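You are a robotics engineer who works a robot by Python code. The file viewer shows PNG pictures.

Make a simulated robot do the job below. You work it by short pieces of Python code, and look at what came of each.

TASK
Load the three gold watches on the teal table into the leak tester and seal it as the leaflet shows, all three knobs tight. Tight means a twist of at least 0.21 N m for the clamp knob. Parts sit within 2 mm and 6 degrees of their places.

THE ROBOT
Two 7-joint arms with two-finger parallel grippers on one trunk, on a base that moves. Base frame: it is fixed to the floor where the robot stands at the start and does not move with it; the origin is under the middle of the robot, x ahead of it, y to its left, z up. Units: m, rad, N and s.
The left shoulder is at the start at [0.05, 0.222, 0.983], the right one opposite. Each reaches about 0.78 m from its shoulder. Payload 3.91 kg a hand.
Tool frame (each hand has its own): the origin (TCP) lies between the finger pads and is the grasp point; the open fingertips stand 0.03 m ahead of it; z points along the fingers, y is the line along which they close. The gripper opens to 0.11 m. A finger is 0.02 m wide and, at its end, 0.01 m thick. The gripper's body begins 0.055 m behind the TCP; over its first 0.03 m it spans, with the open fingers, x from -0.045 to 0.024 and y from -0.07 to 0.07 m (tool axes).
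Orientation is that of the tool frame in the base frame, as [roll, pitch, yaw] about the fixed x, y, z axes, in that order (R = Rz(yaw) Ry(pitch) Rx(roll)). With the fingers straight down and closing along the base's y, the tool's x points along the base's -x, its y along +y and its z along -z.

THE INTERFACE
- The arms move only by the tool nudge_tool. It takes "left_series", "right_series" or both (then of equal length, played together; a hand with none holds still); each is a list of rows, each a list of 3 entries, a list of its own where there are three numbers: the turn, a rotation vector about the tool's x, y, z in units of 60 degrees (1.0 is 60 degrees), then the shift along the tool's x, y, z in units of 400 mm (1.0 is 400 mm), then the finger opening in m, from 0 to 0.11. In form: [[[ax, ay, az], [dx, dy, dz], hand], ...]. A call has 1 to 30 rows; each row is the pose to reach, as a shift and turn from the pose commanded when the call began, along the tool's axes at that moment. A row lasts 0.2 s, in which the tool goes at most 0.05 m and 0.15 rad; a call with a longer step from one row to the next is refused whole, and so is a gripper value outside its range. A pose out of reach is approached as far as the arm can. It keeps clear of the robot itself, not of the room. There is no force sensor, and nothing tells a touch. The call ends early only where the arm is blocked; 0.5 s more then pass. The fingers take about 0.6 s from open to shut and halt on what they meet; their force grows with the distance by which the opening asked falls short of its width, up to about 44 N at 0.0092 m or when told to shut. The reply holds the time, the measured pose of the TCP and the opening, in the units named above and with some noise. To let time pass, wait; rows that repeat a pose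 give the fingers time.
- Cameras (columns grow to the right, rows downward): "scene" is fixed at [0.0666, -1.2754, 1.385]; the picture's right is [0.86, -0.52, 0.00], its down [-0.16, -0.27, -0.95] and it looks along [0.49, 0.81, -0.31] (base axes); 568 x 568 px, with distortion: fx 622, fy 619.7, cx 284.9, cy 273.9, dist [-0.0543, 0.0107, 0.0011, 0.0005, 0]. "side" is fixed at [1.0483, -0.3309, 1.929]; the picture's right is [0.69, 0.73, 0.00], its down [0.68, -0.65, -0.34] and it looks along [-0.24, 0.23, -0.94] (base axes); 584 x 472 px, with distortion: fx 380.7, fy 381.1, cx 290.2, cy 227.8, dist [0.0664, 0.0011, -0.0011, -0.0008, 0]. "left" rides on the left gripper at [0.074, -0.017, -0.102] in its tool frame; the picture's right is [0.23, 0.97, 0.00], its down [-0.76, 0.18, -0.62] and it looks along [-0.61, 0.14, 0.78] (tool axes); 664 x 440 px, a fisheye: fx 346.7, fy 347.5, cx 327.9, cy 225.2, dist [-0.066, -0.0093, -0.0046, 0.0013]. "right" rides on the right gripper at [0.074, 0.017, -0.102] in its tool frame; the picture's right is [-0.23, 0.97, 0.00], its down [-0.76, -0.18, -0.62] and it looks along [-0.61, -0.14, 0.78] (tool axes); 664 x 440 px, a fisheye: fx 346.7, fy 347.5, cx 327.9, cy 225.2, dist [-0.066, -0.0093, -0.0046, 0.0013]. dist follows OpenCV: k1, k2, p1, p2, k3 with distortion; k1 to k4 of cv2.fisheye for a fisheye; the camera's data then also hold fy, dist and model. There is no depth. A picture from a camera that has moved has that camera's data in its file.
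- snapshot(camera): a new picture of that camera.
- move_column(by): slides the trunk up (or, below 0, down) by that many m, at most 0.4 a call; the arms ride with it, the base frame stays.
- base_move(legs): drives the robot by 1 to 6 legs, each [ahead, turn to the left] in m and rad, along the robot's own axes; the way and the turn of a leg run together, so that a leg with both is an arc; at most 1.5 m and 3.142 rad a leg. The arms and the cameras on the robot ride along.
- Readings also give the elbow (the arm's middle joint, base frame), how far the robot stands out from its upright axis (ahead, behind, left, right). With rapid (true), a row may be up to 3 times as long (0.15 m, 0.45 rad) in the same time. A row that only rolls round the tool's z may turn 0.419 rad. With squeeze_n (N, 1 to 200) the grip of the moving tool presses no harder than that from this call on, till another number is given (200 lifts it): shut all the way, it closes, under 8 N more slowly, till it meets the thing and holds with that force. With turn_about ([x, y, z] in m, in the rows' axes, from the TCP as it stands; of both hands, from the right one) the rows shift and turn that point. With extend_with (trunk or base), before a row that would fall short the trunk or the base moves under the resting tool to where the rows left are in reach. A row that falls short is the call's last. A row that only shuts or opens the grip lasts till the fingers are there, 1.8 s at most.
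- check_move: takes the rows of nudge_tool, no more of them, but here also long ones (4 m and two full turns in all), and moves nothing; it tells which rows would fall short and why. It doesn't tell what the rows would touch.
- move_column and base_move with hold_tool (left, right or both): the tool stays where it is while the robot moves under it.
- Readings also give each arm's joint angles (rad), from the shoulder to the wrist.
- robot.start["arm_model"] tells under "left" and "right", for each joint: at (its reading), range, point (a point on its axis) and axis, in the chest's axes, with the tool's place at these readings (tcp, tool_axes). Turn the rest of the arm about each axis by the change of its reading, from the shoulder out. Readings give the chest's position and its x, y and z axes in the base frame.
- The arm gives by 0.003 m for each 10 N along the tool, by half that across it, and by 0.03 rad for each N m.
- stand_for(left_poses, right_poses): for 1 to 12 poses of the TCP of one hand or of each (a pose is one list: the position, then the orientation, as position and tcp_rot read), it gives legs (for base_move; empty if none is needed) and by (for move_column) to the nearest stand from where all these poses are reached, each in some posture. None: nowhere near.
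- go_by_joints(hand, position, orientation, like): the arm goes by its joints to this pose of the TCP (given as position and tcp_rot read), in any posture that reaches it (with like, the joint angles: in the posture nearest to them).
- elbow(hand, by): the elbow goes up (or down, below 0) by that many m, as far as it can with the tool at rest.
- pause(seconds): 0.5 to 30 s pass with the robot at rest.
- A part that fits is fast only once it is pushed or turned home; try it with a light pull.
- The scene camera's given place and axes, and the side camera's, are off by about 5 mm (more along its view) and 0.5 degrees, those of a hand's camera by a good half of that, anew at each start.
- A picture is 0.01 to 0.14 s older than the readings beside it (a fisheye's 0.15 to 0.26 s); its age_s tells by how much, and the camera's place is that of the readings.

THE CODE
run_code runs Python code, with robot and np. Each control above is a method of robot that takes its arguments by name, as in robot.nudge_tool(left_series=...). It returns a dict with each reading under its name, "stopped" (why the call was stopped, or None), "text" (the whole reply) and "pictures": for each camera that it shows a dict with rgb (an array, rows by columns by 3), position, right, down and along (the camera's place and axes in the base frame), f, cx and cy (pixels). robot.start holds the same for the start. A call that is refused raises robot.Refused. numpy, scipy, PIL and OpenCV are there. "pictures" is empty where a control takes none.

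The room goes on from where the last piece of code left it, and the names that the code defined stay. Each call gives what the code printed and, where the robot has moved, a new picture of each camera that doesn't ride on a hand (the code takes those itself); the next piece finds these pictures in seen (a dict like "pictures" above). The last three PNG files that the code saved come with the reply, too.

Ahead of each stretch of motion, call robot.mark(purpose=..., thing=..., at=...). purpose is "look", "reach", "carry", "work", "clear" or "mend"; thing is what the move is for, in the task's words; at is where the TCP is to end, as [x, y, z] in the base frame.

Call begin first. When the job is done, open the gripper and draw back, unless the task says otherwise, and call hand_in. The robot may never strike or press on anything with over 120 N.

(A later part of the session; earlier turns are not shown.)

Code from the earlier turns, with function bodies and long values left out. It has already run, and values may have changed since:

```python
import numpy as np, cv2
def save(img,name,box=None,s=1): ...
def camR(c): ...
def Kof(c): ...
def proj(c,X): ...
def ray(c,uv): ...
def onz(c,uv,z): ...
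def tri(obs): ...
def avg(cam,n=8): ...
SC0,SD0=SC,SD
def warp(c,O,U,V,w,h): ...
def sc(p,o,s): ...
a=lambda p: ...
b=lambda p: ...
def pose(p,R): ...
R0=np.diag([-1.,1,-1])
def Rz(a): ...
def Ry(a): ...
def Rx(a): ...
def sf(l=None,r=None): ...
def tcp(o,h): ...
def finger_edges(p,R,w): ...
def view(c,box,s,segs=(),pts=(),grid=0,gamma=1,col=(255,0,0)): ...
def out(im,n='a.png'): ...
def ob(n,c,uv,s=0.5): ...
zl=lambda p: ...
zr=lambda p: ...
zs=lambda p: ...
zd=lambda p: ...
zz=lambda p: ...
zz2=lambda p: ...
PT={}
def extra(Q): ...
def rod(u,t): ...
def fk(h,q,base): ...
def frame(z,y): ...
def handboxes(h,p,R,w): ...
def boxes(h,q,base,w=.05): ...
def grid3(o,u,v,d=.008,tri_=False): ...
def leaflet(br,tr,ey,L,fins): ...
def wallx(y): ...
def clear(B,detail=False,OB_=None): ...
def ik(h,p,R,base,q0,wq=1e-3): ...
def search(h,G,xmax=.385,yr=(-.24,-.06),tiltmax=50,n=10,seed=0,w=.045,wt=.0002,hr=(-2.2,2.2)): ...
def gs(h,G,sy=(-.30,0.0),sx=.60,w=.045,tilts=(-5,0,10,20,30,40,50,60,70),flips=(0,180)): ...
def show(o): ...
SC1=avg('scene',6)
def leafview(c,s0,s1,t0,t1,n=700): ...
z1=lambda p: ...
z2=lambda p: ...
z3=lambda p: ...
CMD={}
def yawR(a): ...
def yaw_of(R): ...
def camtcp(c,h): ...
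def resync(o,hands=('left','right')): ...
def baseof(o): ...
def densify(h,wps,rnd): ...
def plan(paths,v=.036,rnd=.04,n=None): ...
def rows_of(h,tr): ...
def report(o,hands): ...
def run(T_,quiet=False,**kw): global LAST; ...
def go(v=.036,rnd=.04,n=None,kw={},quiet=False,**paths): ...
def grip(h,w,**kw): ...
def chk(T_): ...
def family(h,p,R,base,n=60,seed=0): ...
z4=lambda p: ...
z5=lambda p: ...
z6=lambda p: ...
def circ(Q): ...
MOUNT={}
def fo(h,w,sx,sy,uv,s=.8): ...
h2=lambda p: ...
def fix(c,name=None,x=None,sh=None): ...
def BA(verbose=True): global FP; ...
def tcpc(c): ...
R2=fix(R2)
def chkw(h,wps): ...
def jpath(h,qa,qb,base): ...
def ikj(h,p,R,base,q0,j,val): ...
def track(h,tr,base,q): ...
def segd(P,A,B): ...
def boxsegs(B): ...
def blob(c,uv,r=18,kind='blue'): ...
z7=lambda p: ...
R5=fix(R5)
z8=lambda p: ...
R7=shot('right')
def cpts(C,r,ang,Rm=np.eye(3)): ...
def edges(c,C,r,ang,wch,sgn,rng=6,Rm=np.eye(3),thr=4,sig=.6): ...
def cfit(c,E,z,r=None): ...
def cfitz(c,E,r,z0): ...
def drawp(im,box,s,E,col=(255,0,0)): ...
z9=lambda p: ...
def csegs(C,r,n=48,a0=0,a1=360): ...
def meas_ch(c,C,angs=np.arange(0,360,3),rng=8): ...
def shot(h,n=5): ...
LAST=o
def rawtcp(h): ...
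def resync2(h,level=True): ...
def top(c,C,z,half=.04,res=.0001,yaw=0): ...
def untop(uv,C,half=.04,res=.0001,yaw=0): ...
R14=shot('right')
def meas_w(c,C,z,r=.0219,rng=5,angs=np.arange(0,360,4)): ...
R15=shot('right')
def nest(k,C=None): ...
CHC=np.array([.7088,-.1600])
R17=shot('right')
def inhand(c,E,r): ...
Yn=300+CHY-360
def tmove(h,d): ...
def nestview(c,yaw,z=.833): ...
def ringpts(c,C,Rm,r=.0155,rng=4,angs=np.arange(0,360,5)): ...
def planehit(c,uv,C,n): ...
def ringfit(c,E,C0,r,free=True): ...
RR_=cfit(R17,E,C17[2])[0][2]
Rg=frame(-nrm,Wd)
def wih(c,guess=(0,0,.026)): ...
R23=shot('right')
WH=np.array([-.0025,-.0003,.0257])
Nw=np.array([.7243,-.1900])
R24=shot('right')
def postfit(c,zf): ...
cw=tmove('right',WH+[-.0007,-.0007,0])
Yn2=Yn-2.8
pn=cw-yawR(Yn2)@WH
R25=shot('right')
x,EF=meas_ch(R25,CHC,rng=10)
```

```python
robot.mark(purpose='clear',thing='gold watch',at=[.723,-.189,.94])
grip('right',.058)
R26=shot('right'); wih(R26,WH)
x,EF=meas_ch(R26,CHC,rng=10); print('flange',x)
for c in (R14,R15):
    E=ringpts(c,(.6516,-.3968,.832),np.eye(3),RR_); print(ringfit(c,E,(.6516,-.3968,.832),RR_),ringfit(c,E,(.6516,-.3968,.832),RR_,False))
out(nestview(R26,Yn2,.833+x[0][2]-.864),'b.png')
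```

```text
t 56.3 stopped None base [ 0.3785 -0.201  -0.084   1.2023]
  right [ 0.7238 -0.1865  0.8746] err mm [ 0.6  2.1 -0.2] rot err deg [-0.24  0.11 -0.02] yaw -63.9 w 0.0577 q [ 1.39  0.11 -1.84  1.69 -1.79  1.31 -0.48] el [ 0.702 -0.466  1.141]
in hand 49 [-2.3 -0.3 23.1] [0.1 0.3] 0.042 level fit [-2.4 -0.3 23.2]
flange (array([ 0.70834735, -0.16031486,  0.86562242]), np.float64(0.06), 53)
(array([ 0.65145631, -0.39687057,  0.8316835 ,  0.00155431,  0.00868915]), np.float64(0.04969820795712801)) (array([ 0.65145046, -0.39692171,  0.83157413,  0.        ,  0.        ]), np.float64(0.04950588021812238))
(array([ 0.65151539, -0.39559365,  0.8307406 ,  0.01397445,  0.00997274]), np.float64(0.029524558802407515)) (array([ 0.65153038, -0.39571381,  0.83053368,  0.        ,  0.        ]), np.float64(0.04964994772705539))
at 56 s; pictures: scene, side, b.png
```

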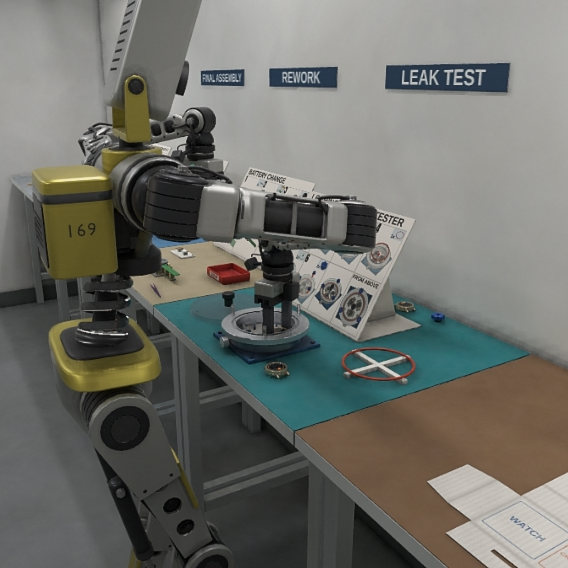

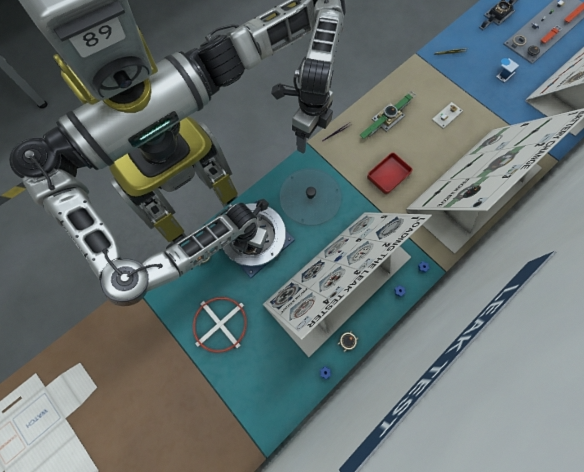

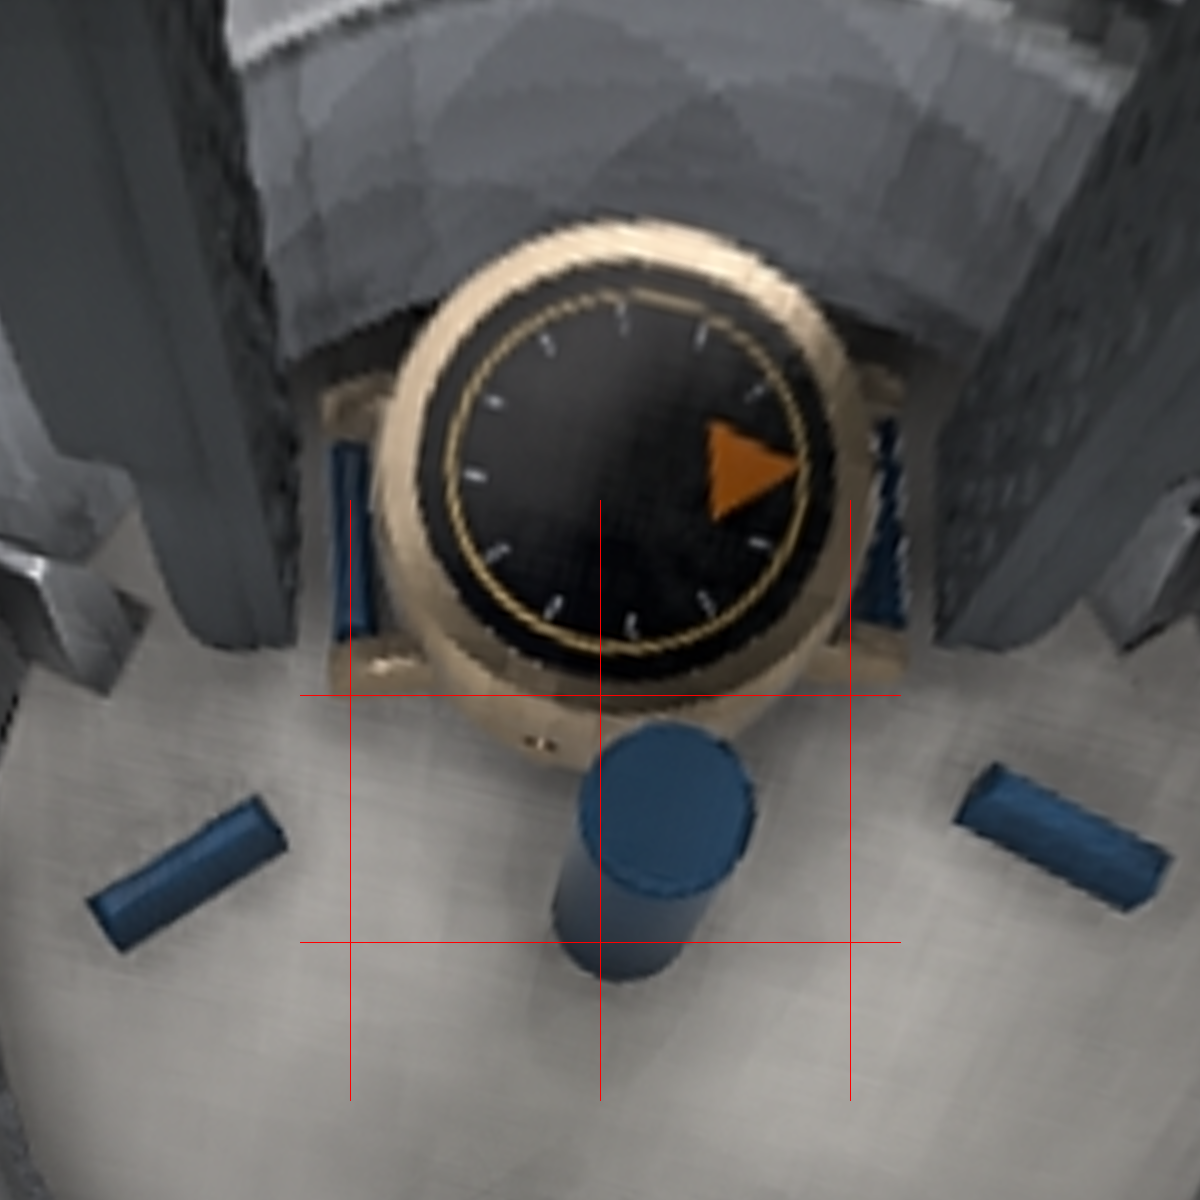

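```python
for nm,c in (('R2',R2),('R5',R5),('R7',R7)):
    c=fix(c); E=edges(c,(.999,-.426,.8225),.064,np.arange(0,360,3),(1,0,0),-1,rng=6,thr=10); print(nm,[cfit(c,E,z)[0][2].round(5) for z in(.8205,.8225,.8245,.8265)])
p=CMD['right'][0]
W1=np.array([.6482,-.3115]); Yw=3.0
T_=plan(dict(right=[(p+[0,0,.055],yawR(Yn2),.058),(p+[-.005,-.02,.075],yawR(-55),.058),((.66,-.305,.945),yawR(-8),.058),((*W1,.92),yawR(Yw),.058),((*W1,.872),yawR(Yw),.058)]),v=.032,rnd=.02); chk(T_)
for pp,RR,w in T_['right']:
    B=handboxes('right',pp,RR,w); print(pp.round(3),round(yaw_of(RR)),'stud %.3f'%clear(B,OB_=np.vstack([np.linspace(PT[k],PT[k]-[0,0,.026],6) for k in('sR','sF','sL')])).reshape(-1,3)[:,0].min())
```

```text
R2 [np.float64(0.06434), np.float64(0.06374), np.float64(0.06314), np.float64(0.06254)]
R5 [np.float64(0.06446), np.float64(0.06392), np.float64(0.06338), np.float64(0.06284)]
R7 [np.float64(0.06503), np.float64(0.06411), np.float64(0.06319), np.float64(0.06227)]
every row is in reach
[ 0.723 -0.189  0.887] -64 stud 0.025
[ 0.723 -0.189  0.911] -64 stud 0.030
[ 0.722 -0.193  0.934] -62 stud 0.032
[ 0.719 -0.205  0.946] -57 stud 0.032
[ 0.714 -0.216  0.949] -51 stud 0.031
[ 0.707 -0.227  0.949] -46 stud 0.032
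[ 0.701 -0.237  0.948] -41 stud 0.035
[ 0.694 -0.248  0.948] -36 stud 0.043
[ 0.688 -0.259  0.947] -31 stud 0.039
[ 0.681 -0.269  0.947] -25 stud 0.033
[ 0.675 -0.28   0.946] -20 stud 0.030
[ 0.668 -0.291  0.946] -15 stud 0.031
[ 0.662 -0.302  0.945] -10 stud 0.039
[ 0.656 -0.307  0.937] -4 stud 0.040
[ 0.651 -0.31   0.925] 1 stud 0.040
[ 0.648 -0.311  0.902] 3 stud 0.036
[ 0.648 -0.312  0.882] 3 stud 0.035
[ 0.648 -0.312  0.872] 3 stud 0.035
at 56 s; pictures: scene, side
```

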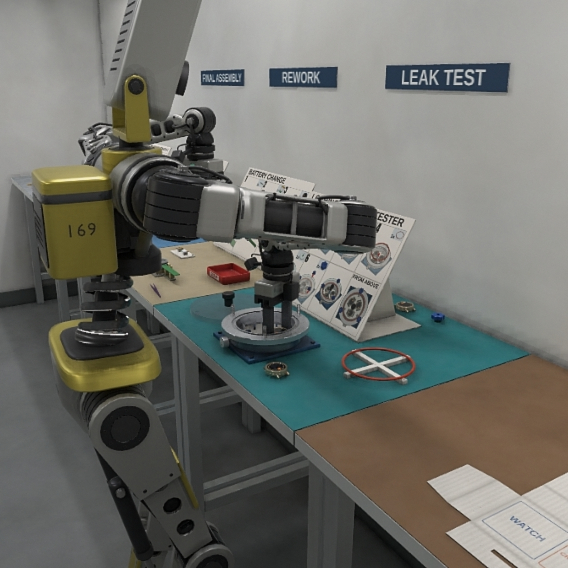

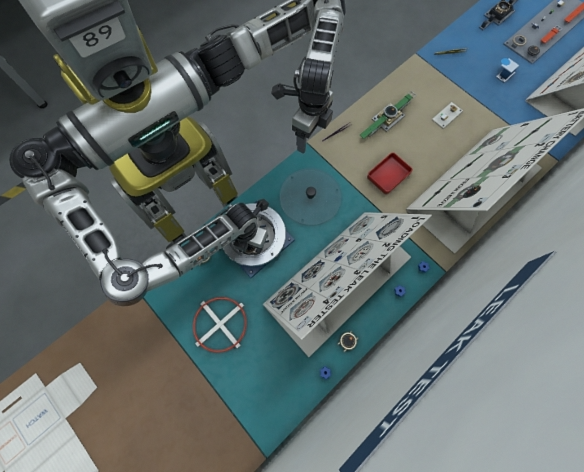

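```python
robot.mark(purpose='reach',thing='gold watch',at=[.648,-.3115,.857])
run(T_)
R27=shot('right'); x1,x2=wih(R27,(0,0,.041))
def wyaw(c,x):
    m=fix(MOUNT[c['name']],sh=np.zeros(6)); m['rgb']=c['rgb']
    n=400; s=.0001; im=warp(m,np.array(x[:3])+[-n/2*s,-n/2*s,0],(0,s,0),(s,0,0),n,n).astype(float)   # columns: tool y, rows: tool x
    yy,xx=np.mgrid[:n,:n]; r=np.hypot(xx-n/2,yy-n/2)*s; th=np.arctan2(yy-n/2,xx-n/2)
    o_=(im[...,0]-im[...,2]>45)&(r<.014)&(r>.005)
    a0=np.arctan2(yy[o_].mean()-n/2,xx[o_].mean()-n/2)
    g=im[...,2]-cv2.medianBlur(im[...,2].astype(np.uint8),41); k=(r>.0122)&(r<.0143)&(g>12)&(np.abs(np.angle(np.exp(1j*(th-a0))))>.35)
    a1=a0+np.angle((g[k]*np.exp(12j*(th[k]-a0))).sum())/12
    # direction of the mark as a yaw offset (counterclockwise from above) from the tool's +y
    print('mark dir from tool +y: %.1f, ticks %.1f'%(np.degrees(a0),np.degrees(a1))); return np.degrees(a1)
wyaw(R26,wih(R26,WH)[1]); a1=wyaw(R27,x2)
out(view(R27,(180,20,500,260),4),'a.png')
D_=fix(dict(avg('side',8),name='side')); L_=shot('left'); out(np.hstack([view(D_,(225,215,290,260),10,gamma=.8),view(L_,(60,0,150,75),6)]),'b.png')
```

```text
t 60.4 stopped None base [ 0.3773 -0.2006 -0.084   1.2033]
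  right [ 0.6479 -0.3105  0.8712] err mm [-0.3  1.  -0.8] rot err deg [-0.32 -0.02 -0.22] yaw 2.8 w 0.0577 q [ 1.43  0.52 -1.99  2.2  -1.98  1.26 -1.51] el [ 0.659 -0.581  1.159]
in hand 26 [-0.6  2.4 39.7] [ 0.4 -0.6] 0.03 level fit [-0.2  2.5 38.9]
in hand 49 [-2.3 -0.3 23.1] [0.1 0.3] 0.042 level fit [-2.4 -0.3 23.2]
mark dir from tool +y: -178.4, ticks -178.3
mark dir from tool +y: 179.6, ticks 179.4
at 60 s; pictures: scene, side, a.png, b.png
```

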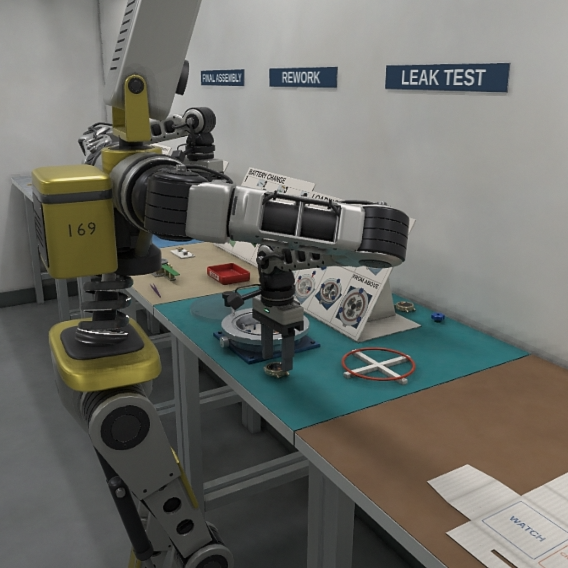

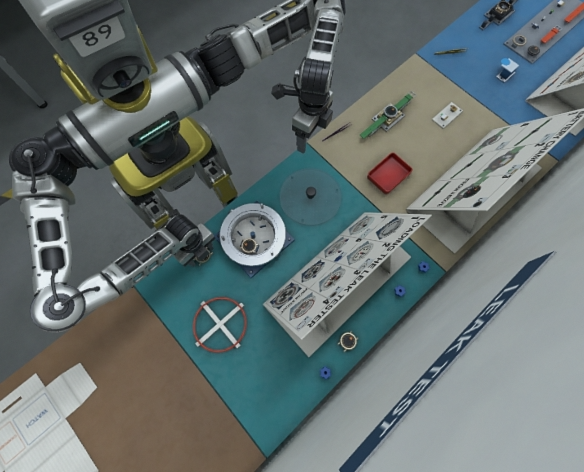

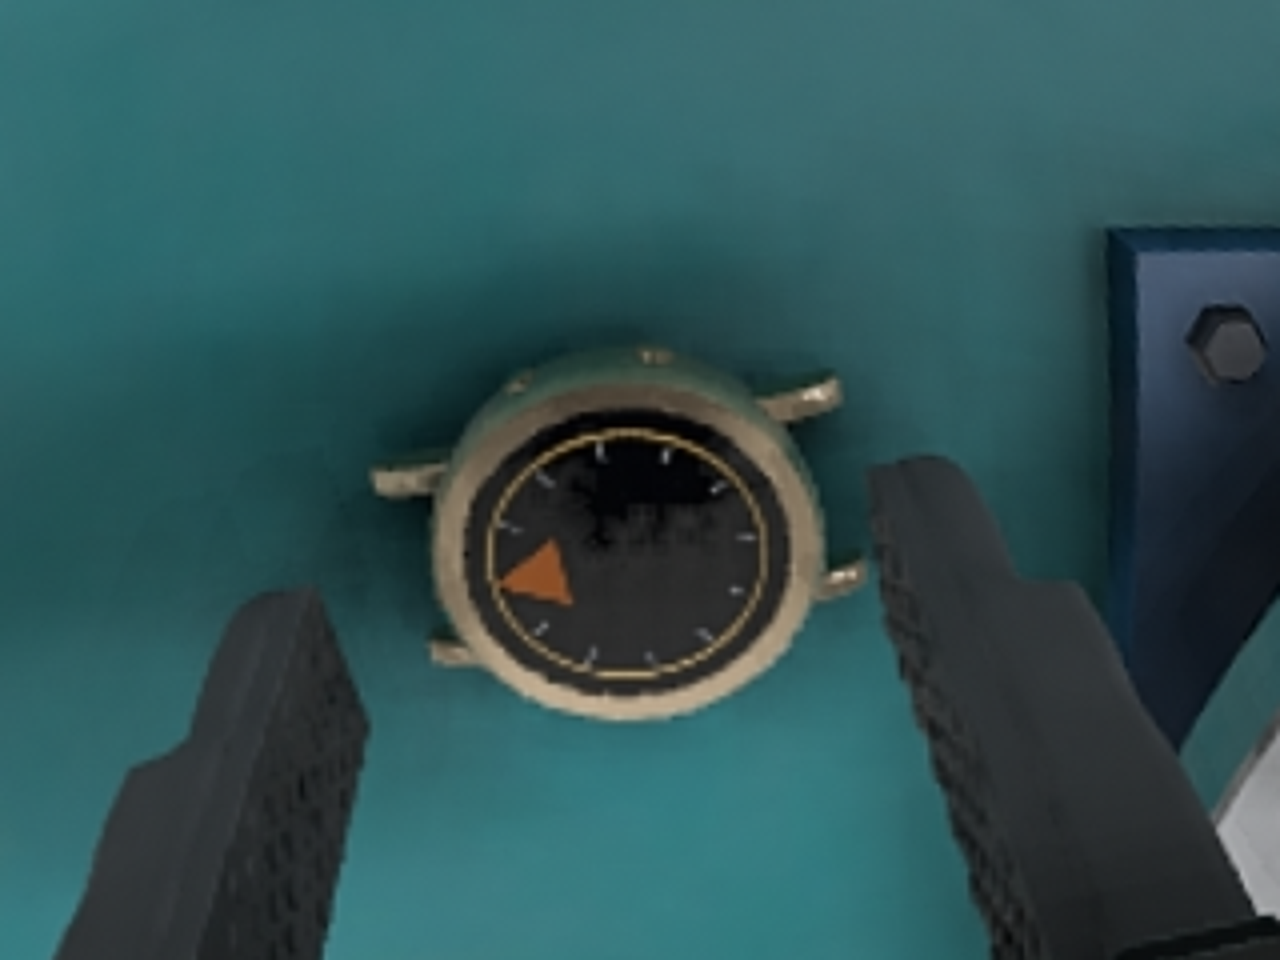

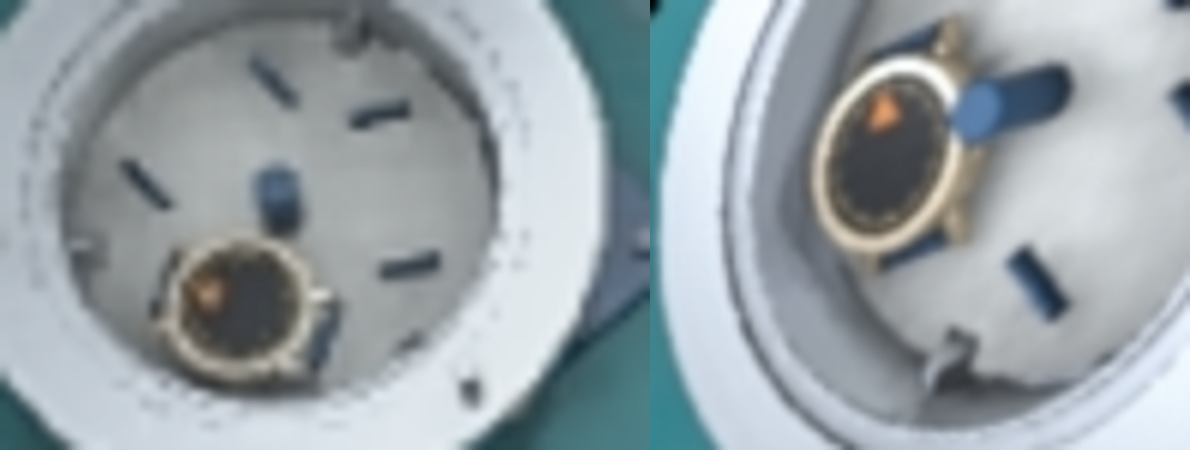

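```python
x1,x2=wih(R27,x2[:3])
Yw2=Yw-.6
cw=tmove('right',x2[:3]); pn=cw-yawR(Yw2)@[-.0022,0,.0258]
go(right=[(pn+[0,0,.007],yawR(Yw2),.056),(pn,yawR(Yw2),.054)],n=4,rnd=.002)
grip('right',0.0,squeeze_n=20)
R28=shot('right'); x1,x2=wih(R28,(-.0022,0,.0258)); x1,x2=wih(R28,x2[:3]); a1=wyaw(R28,x2)
TC=untop((622,911),R26['cmd'][0],.06,.0001,Yn2); print('tray centre',TC,TC-[.70835,-.16031])
out(view(R28,(180,20,500,260),4),'a.png')
```

```text
in hand 70 [-0.3  2.5 39.1] [ 0.  -0.3] 0.035 level fit [-0.2  2.5 38.9]
t 61.4 stopped None base [ 0.3773 -0.2006 -0.084   1.2033]
  right [ 0.647  -0.3079  0.859 ] err mm [0.9 1.2 0.1] rot err deg [-0.38  0.1  -0.02] yaw 2.4 w 0.0538 q [ 1.4   0.51 -2.01  2.17 -2.01  1.25 -1.5 ] el [ 0.661 -0.578  1.148]
t 62.5 stopped None base [ 0.3773 -0.2006 -0.084   1.2033]
  right [ 0.6469 -0.3078  0.8591] err mm [0.8 1.3 0.2] rot err deg [-0.38  0.1  -0.02] yaw 2.4 w 0.0439 q [ 1.4   0.51 -2.01  2.17 -2.01  1.25 -1.5 ] el [ 0.661 -0.578  1.148]
in hand 69 [-2.  -0.3 25.5] [ 0.4 -1.2] 0.029 level fit [-1.6 -0.2 24.8]
in hand 70 [-2.  -0.3 25.5] [ 0.3 -1.1] 0.029 level fit [-1.6 -0.2 24.7]
mark dir from tool +y: 179.7, ticks 180.0
tray centre [ 0.70753726 -0.16161328] [-0.00081274 -0.00130328]
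at 63 s; pictures: scene, side, a.png
```

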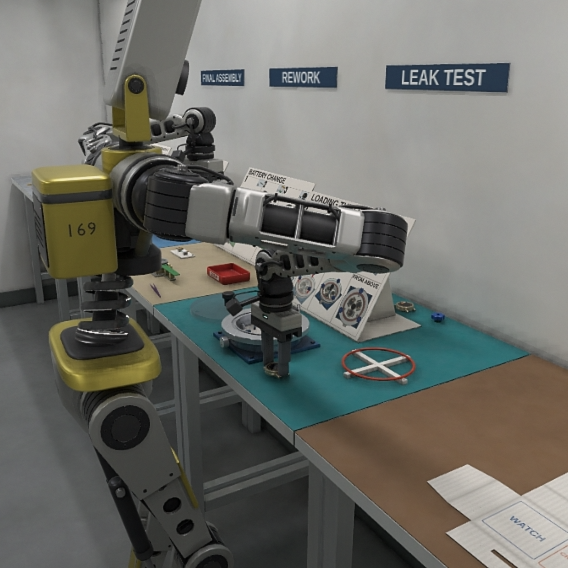

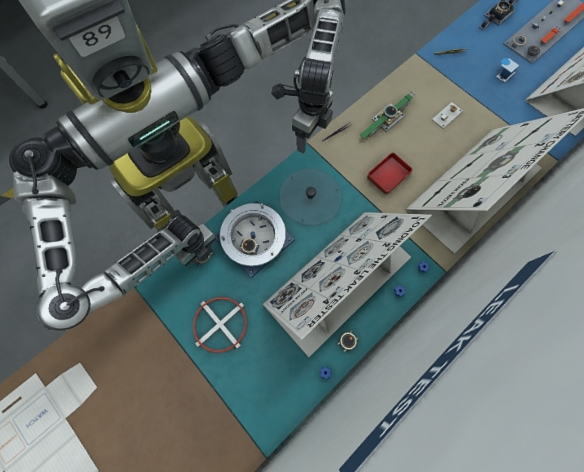

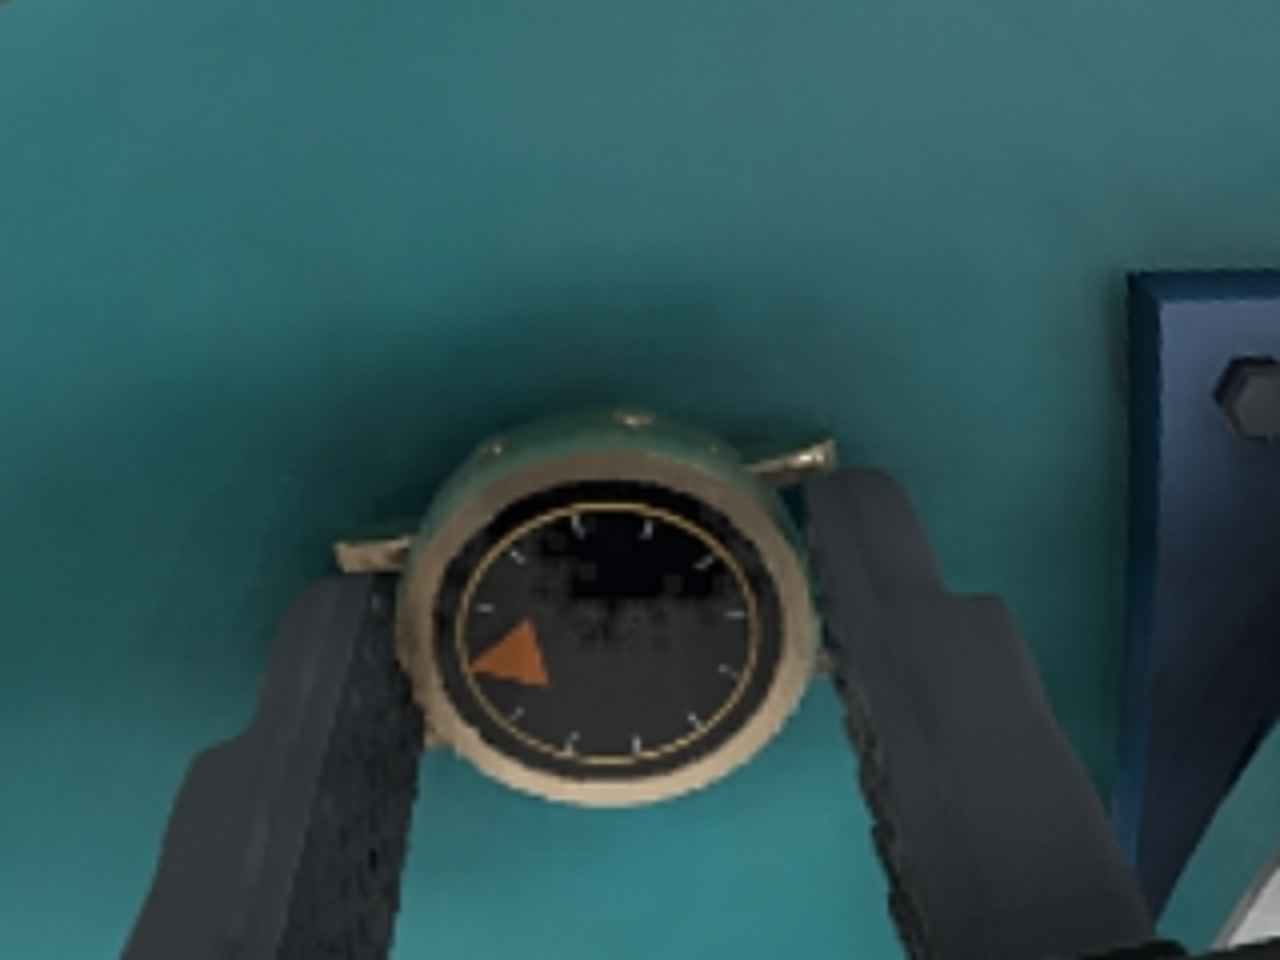

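```python
CHC=np.array([.7080,-.1612]); CHY=-2.2
WH=np.array([-.002,-.0003,.0255]); Yn=60+CHY
N=nest(60); pn=np.r_[N,0]-yawR(Yn)@WH; p=CMD['right'][0]
T_=plan(dict(right=[(p+[0,0,.06],yawR(Yw2)),((.66,-.285,.955),yawR(10)),((.715,-.155,.955),yawR(50)),((*pn[:2],.94),yawR(Yn)),((*pn[:2],.886),yawR(Yn))]),v=.03,rnd=.02); chk(T_)
robot.mark(purpose='carry',thing='gold watch',at=[float(pn[0]),float(pn[1]),.875])
run(T_)
R29=shot('right'); x1,x2=wih(R29,WH); wyaw(R29,x2)
x,EF=meas_ch(R29,CHC,rng=10); print('flange',x)
out(nestview(R29,Yn,.8343+x[0][2]-.864),'b.png')
```

```text
every row is in reach
t 66.4 stopped None base [ 0.3777 -0.1991 -0.084   1.2034]
  right [ 0.7251 -0.1334  0.8861] err mm [0.2 0.4 0.1] rot err deg [ 0.07 -0.   -0.13] yaw 57.7 w 0.0437 q [ 1.44 -0.08 -1.86  1.54 -1.7   1.28 -2.58] el [ 0.703 -0.408  1.159]
in hand 70 [-2.1 -0.3 25.6] [ 0.3 -1.4] 0.034 level fit [-1.6 -0.2 24.7]
mark dir from tool +y: 179.9, ticks 180.0
flange (array([ 0.70962436, -0.1597698 ,  0.86462878]), np.float64(0.09), 67)
at 66 s; pictures: scene, side, b.png
```

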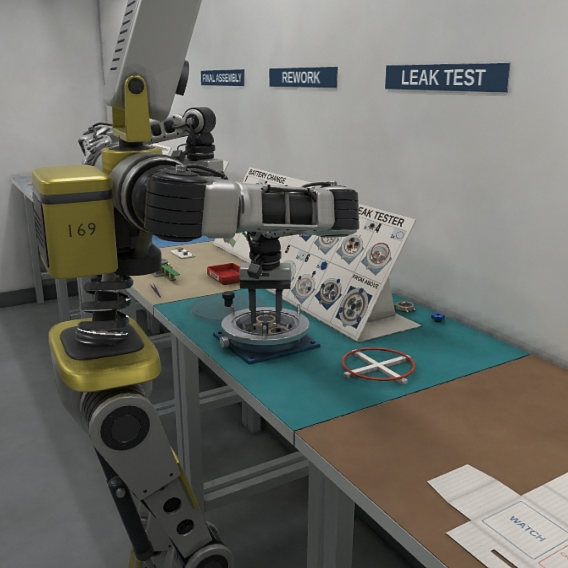

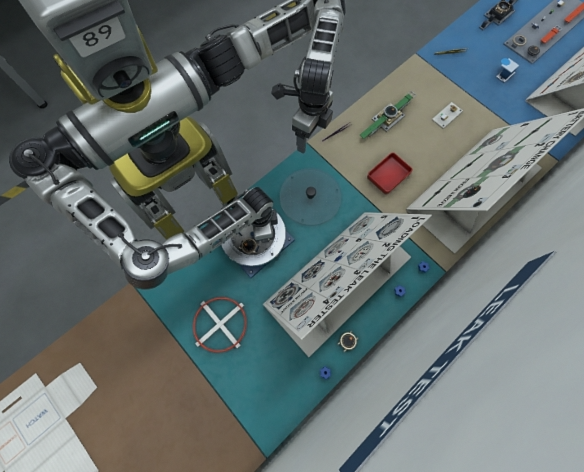

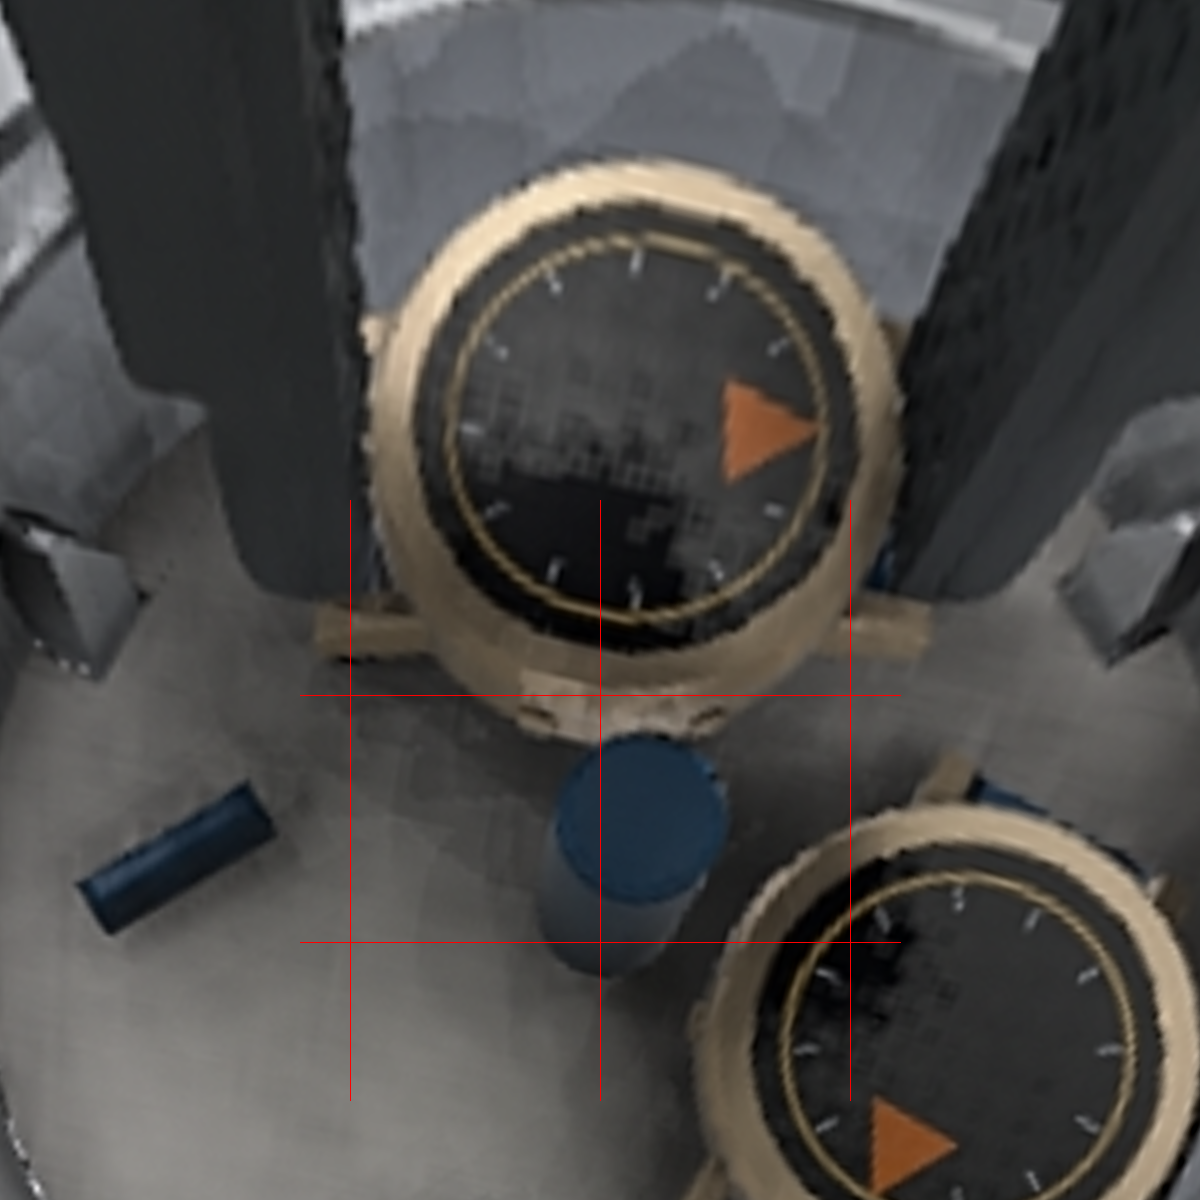

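```python
p=tmove('right',[-.0008,-.0003,0])
go(right=[(p+[0,0,-.002],yawR(Yn)),((p[0],p[1],.8753),yawR(Yn))],n=4,rnd=.001)
R30=shot('right'); x1,x2=wih(R30,WH)
x,EF=meas_ch(R30,CHC,rng=10); print('flange',x,'ring under flange',x[0][2]-(CMD['right'][0][2]-x1[2]))
if x[0][2]-(CMD['right'][0][2]-x1[2])>.0128:
    robot.mark(purpose='clear',thing='gold watch',at=[float(p[0]),float(p[1]),.95])
    grip('right',.058)
    R31=shot('right'); x1,x2=wih(R31,WH)
    x,EF=meas_ch(R31,CHC,rng=10); print('flange',x,'ring under flange',x[0][2]-(CMD['right'][0][2]-x1[2]))
    out(nestview(R31,Yn,.8343+x[0][2]-.864),'b.png')
else: out(nestview(R30,Yn,.8343+x[0][2]-.864),'b.png')
```

```text
t 67.4 stopped None base [ 0.3773 -0.1992 -0.084   1.2035]
  right [ 0.7258 -0.1331  0.8757] err mm [0.2 0.2 0.4] rot err deg [-0.05  0.14 -0.24] yaw 57.6 w 0.0437 q [ 1.42 -0.08 -1.88  1.51 -1.7   1.27 -2.59] el [ 0.704 -0.405  1.155]
in hand 70 [-2.1 -0.3 25.7] [ 0.3 -1.5] 0.031 level fit [-1.6 -0.2 24.8]
flange (array([ 0.70938387, -0.15984417,  0.86393133]), np.float64(0.06), 55) ring under flange 0.01431620042959425
t 68.2 stopped None base [ 0.3777 -0.1991 -0.084   1.2034]
  right [ 0.7249 -0.1323  0.8734] err mm [-0.7  1.  -1.9] rot err deg [-0.14  0.2  -0.24] yaw 57.6 w 0.0578 q [ 1.42 -0.08 -1.88  1.51 -1.71  1.27 -2.59] el [ 0.7   -0.404  1.151]
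in hand 28 [-2.9 -0.1 23.5] [ 0.3 -1.3] 0.042 level fit [-2.7 -0.1 23.3]
flange (array([ 0.70951555, -0.15927054,  0.86646143]), np.float64(0.06), 55) ring under flange 0.014702342919110545
at 68 s; pictures: scene, side, b.png
```

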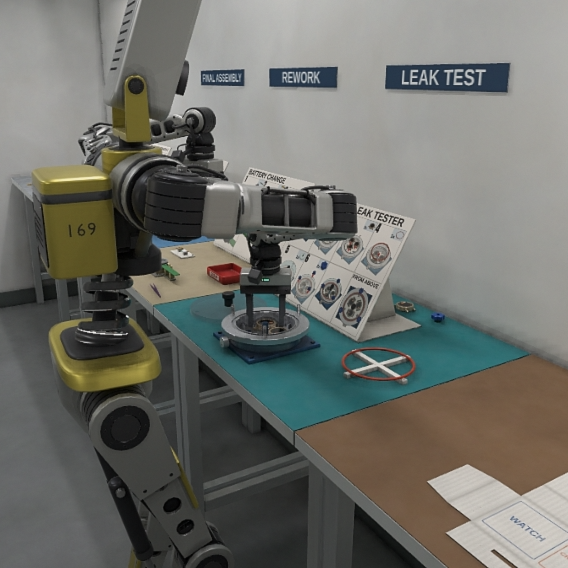

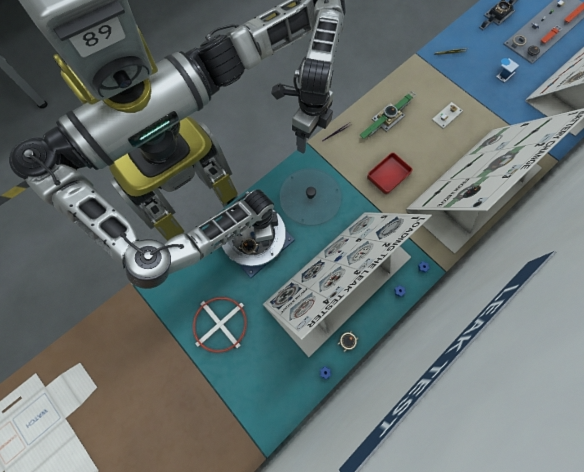

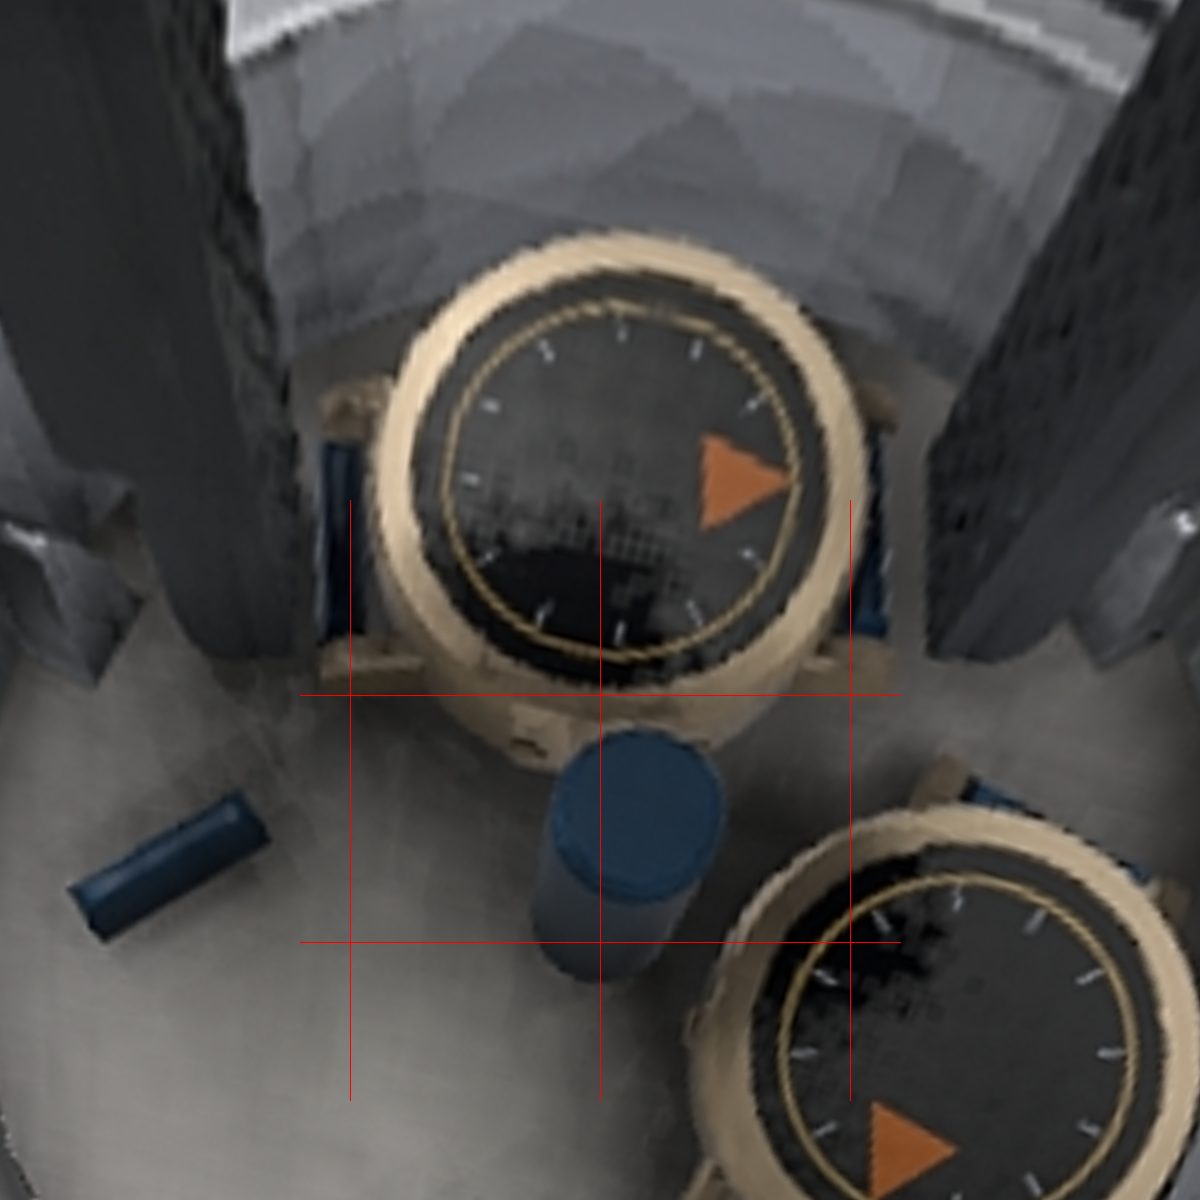

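```python
SCa=fix(SC1); SCb=fix(dict(avg('scene',6),name='scene')); SDb=fix(dict(avg('side',6),name='side'))
out(view(SCb,(0,280,300,568),4,grid=20,gamma=.7),'a.png')
out(view(SDb,(90,100,270,260),7,grid=10,gamma=.7),'b.png')
out(np.hstack([view(fix(SC0),(375,55,520,100),6,grid=10),view(fix(SD0),(510,240,565,285),6,grid=10)]),'c.png')
print(baseof(LAST))
```

```text
[ 0.3777     -0.1991     -0.08399658  1.2034    ]
at 68 s; pictures: a.png, b.png, c.png
```

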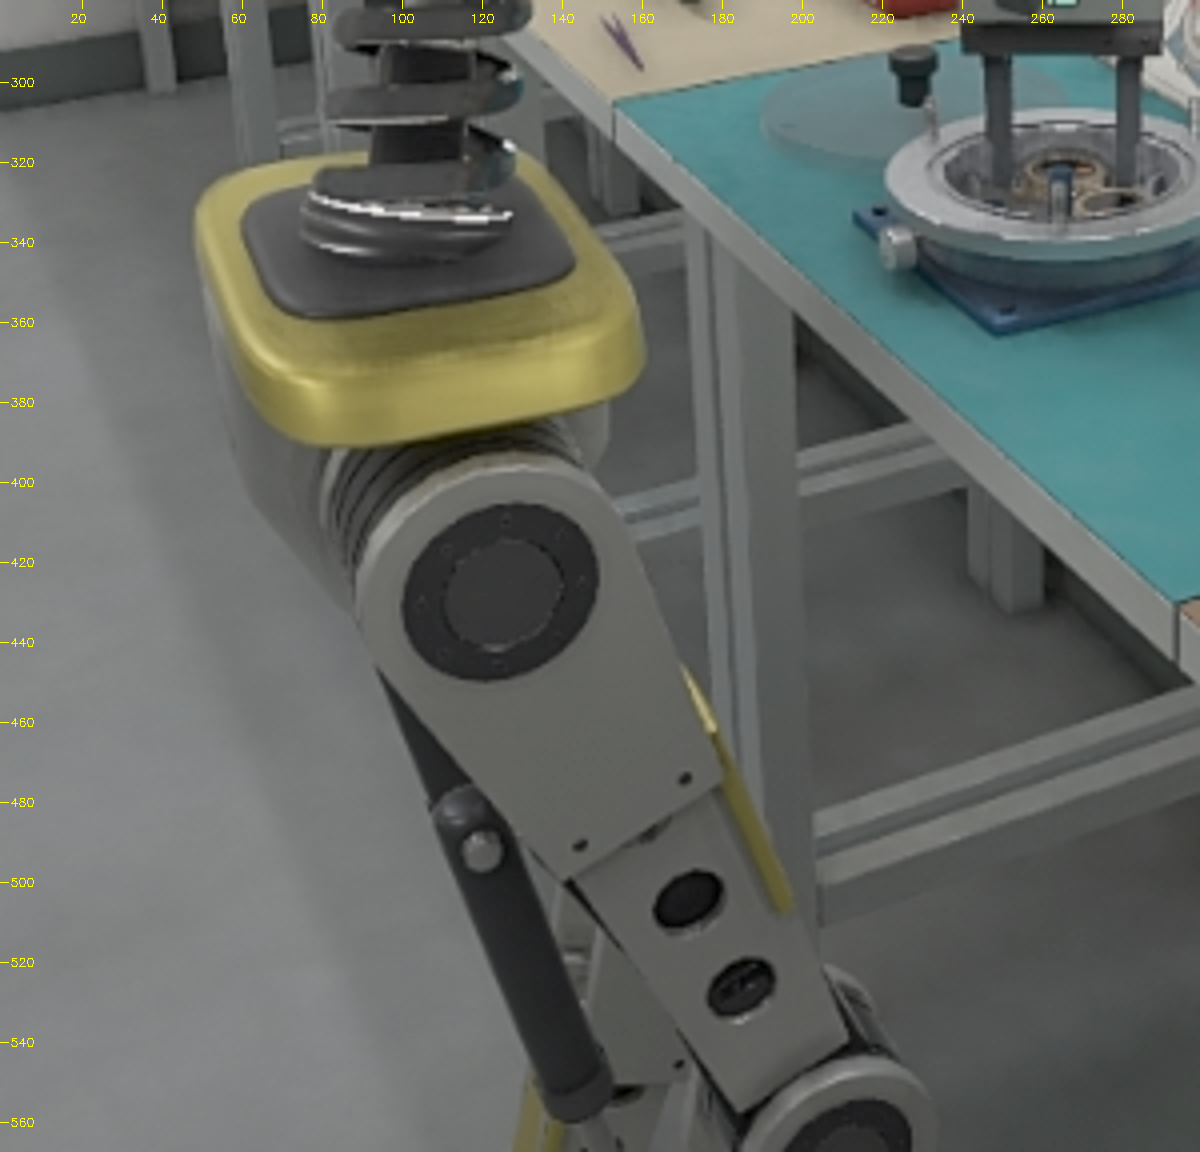

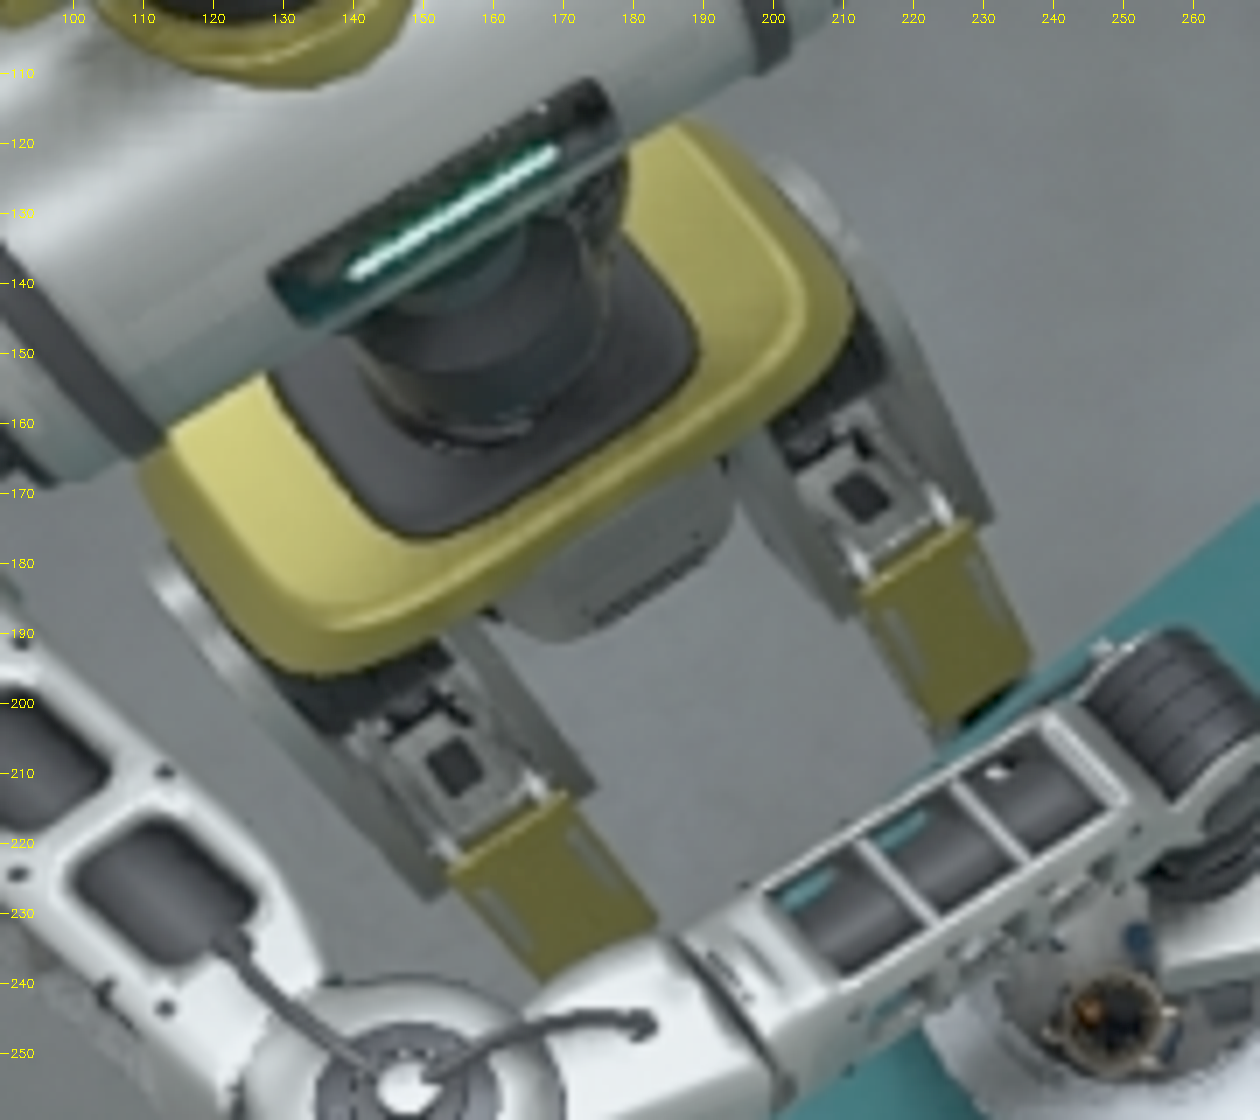

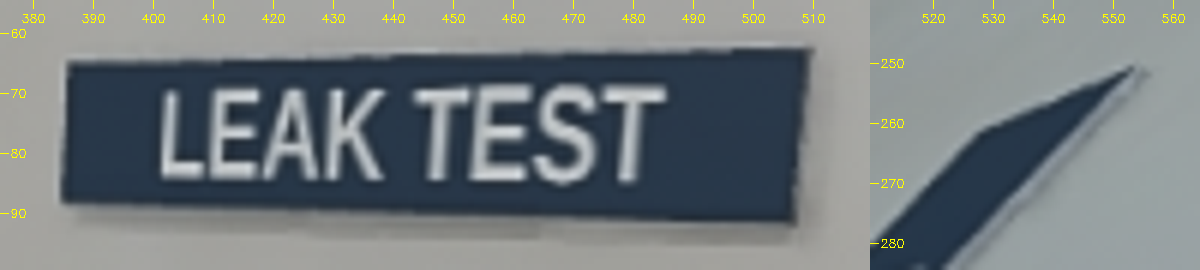

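```python
def inbase(c,b_):
    d=dict(c); Rb=Rz(np.degrees(b_[2])); t=np.array([b_[0],b_[1],b_[3]-1.2])
    d['position']=Rb.T@(c['position']-t)
    for k in('right','down','along'): d[k]=Rb.T@c[k]
    return d
bA=(.3773,-.199,.2616,1.2028); bB=baseof(LAST)
zq=lambda p:sc(p,(0,280),4); zs_=lambda p:sc(p,(90,100),7)
for nm,pa,pb in [('hip centre',(644,566),(503,593)),('plate bolt f',(789,724),(685,778)),('plate bolt r',(706,805),(580,846)),('damper top',(598,834),(481,850)),('hole',(815,924),(741,987))]:
    print(nm,tri([(inbase(SCa,bA),zq(pa)),(inbase(SCb,bB),zq(pb))]))
print('plate corner',tri([(inbase(SCb,bB),zq((724,782))),(inbase(SDb,bB),zs_((430,902)))]))
print('pelvis corner',tri([(inbase(SCb,bB),zq((643,368))),(inbase(SDb,bB),zs_((300,672)))]))
print('sign',tri([(fix(SC0),sc((67,61),(375,55),6)),(fix(SD0),sc((1137-870,66),(510,240),6))]),tri([(fix(SC0),sc((61,204),(375,55),6)),(fix(SD0),sc((980-870,131),(510,240),6))]))
def handboxes(h,p,R,w):
    sy=-1 if h=='left' else 1
    cam=p+R@[.083,sy*.019,-.114]; root=p+R@[.03,sy*.007,-.126]
    B=[('j7',p+R@[0,0,-.13],R,(.0,.0,.03),.035,1),('body',p+R@[0,0,-.078],R,(.024,max(.064,w/2+.016),.023),0,0),('bump',p+R@[-.034,0,-.08],R,(.011,.02,.022),0,0),
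       ('cam',cam,R,(0,0,0),.019,0),('strut',(cam+root)/2,frame(cam-root,R[:,1]),(0,0,.028),.007,0)]
    for s in(-1,1): B+=[('fing',p+R@[0,s*(w/2+.008),-.025],R,(.011,.008,.03),0,0),('tip',p+R@[0,s*(w/2+.005),.017],R,(.01,.005,.013),0,0)]
    return B
def boxes(h,q,base,w=.05):
    p,R,P,A=fk(h,q,base); B=[]
    sh,el,wr=P[1],P[3],P[5]
    B.append(('upper',(sh+el)/2,frame(el-sh,A[3]),(0,0,np.linalg.norm(el-sh)/2),.05,0))
    F=frame(wr-P[4],A[5])
    B.append(('fore1',wr-F[:,2]*.25,F,(0,0,.03),.046,0))
    B.append(('fore2',wr-F[:,2]*.1,F,(.022,.025,.1),.006,0))
    B.append(('wrist',wr,frame(A[5],F[:,2]),(0,0,.037),.031,1))
    return B+handboxes(h,p,R,w)
EY=np.array([.017,1,0]); EY/=np.linalg.norm(EY)
OB=np.vstack([leaflet((.878,-.2775,.823),(1.0285,-.2778,1.085),EY,.4215,(.082,.338)),leaflet((.969,.250,.823),(1.118,.247,1.085),EY,.33,(.07,.26))])
def wallx(y): return 1.186+.017*y
ZT=.817
```

```text
hip centre (array([-0.0409035 , -0.16916685,  0.82094602]), [array([-0., -0.]), array([-0.,  0.])])
plate bolt f (array([ 0.0305846 , -0.17075009,  0.70828018]), [array([-0. , -0.1]), array([0. , 0.2])])
plate bolt r (array([-0.01815312, -0.17088746,  0.68905014]), [array([0. , 0.1]), array([ 0. , -0.1])])
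damper top (array([-0.05529761, -0.13940366,  0.67746523]), [array([-0. , -0.1]), array([-0. ,  0.1])])
hole (array([ 0.0560777 , -0.1501183 ,  0.57071843]), [array([0., 0.]), array([-0. , -0.1])])
plate corner (array([ 0.04851096, -0.16728467,  0.69897049]), [array([-0.4, -0.1]), array([0. , 0.2])])
pelvis corner (array([ 0.03116724, -0.13984666,  0.89684969]), [array([-0.7, -0.3]), array([0.1, 0.4])])
sign (array([1.1871161 , 0.03104907, 1.42062796]), [array([0., 0.]), array([-0., -0.])]) (array([1.18776746, 0.0320393 , 1.36032412]), [array([-0.1, -0. ]), array([0. , 0.2])])
at 68 s; pictures: none, as the robot has not moved
```

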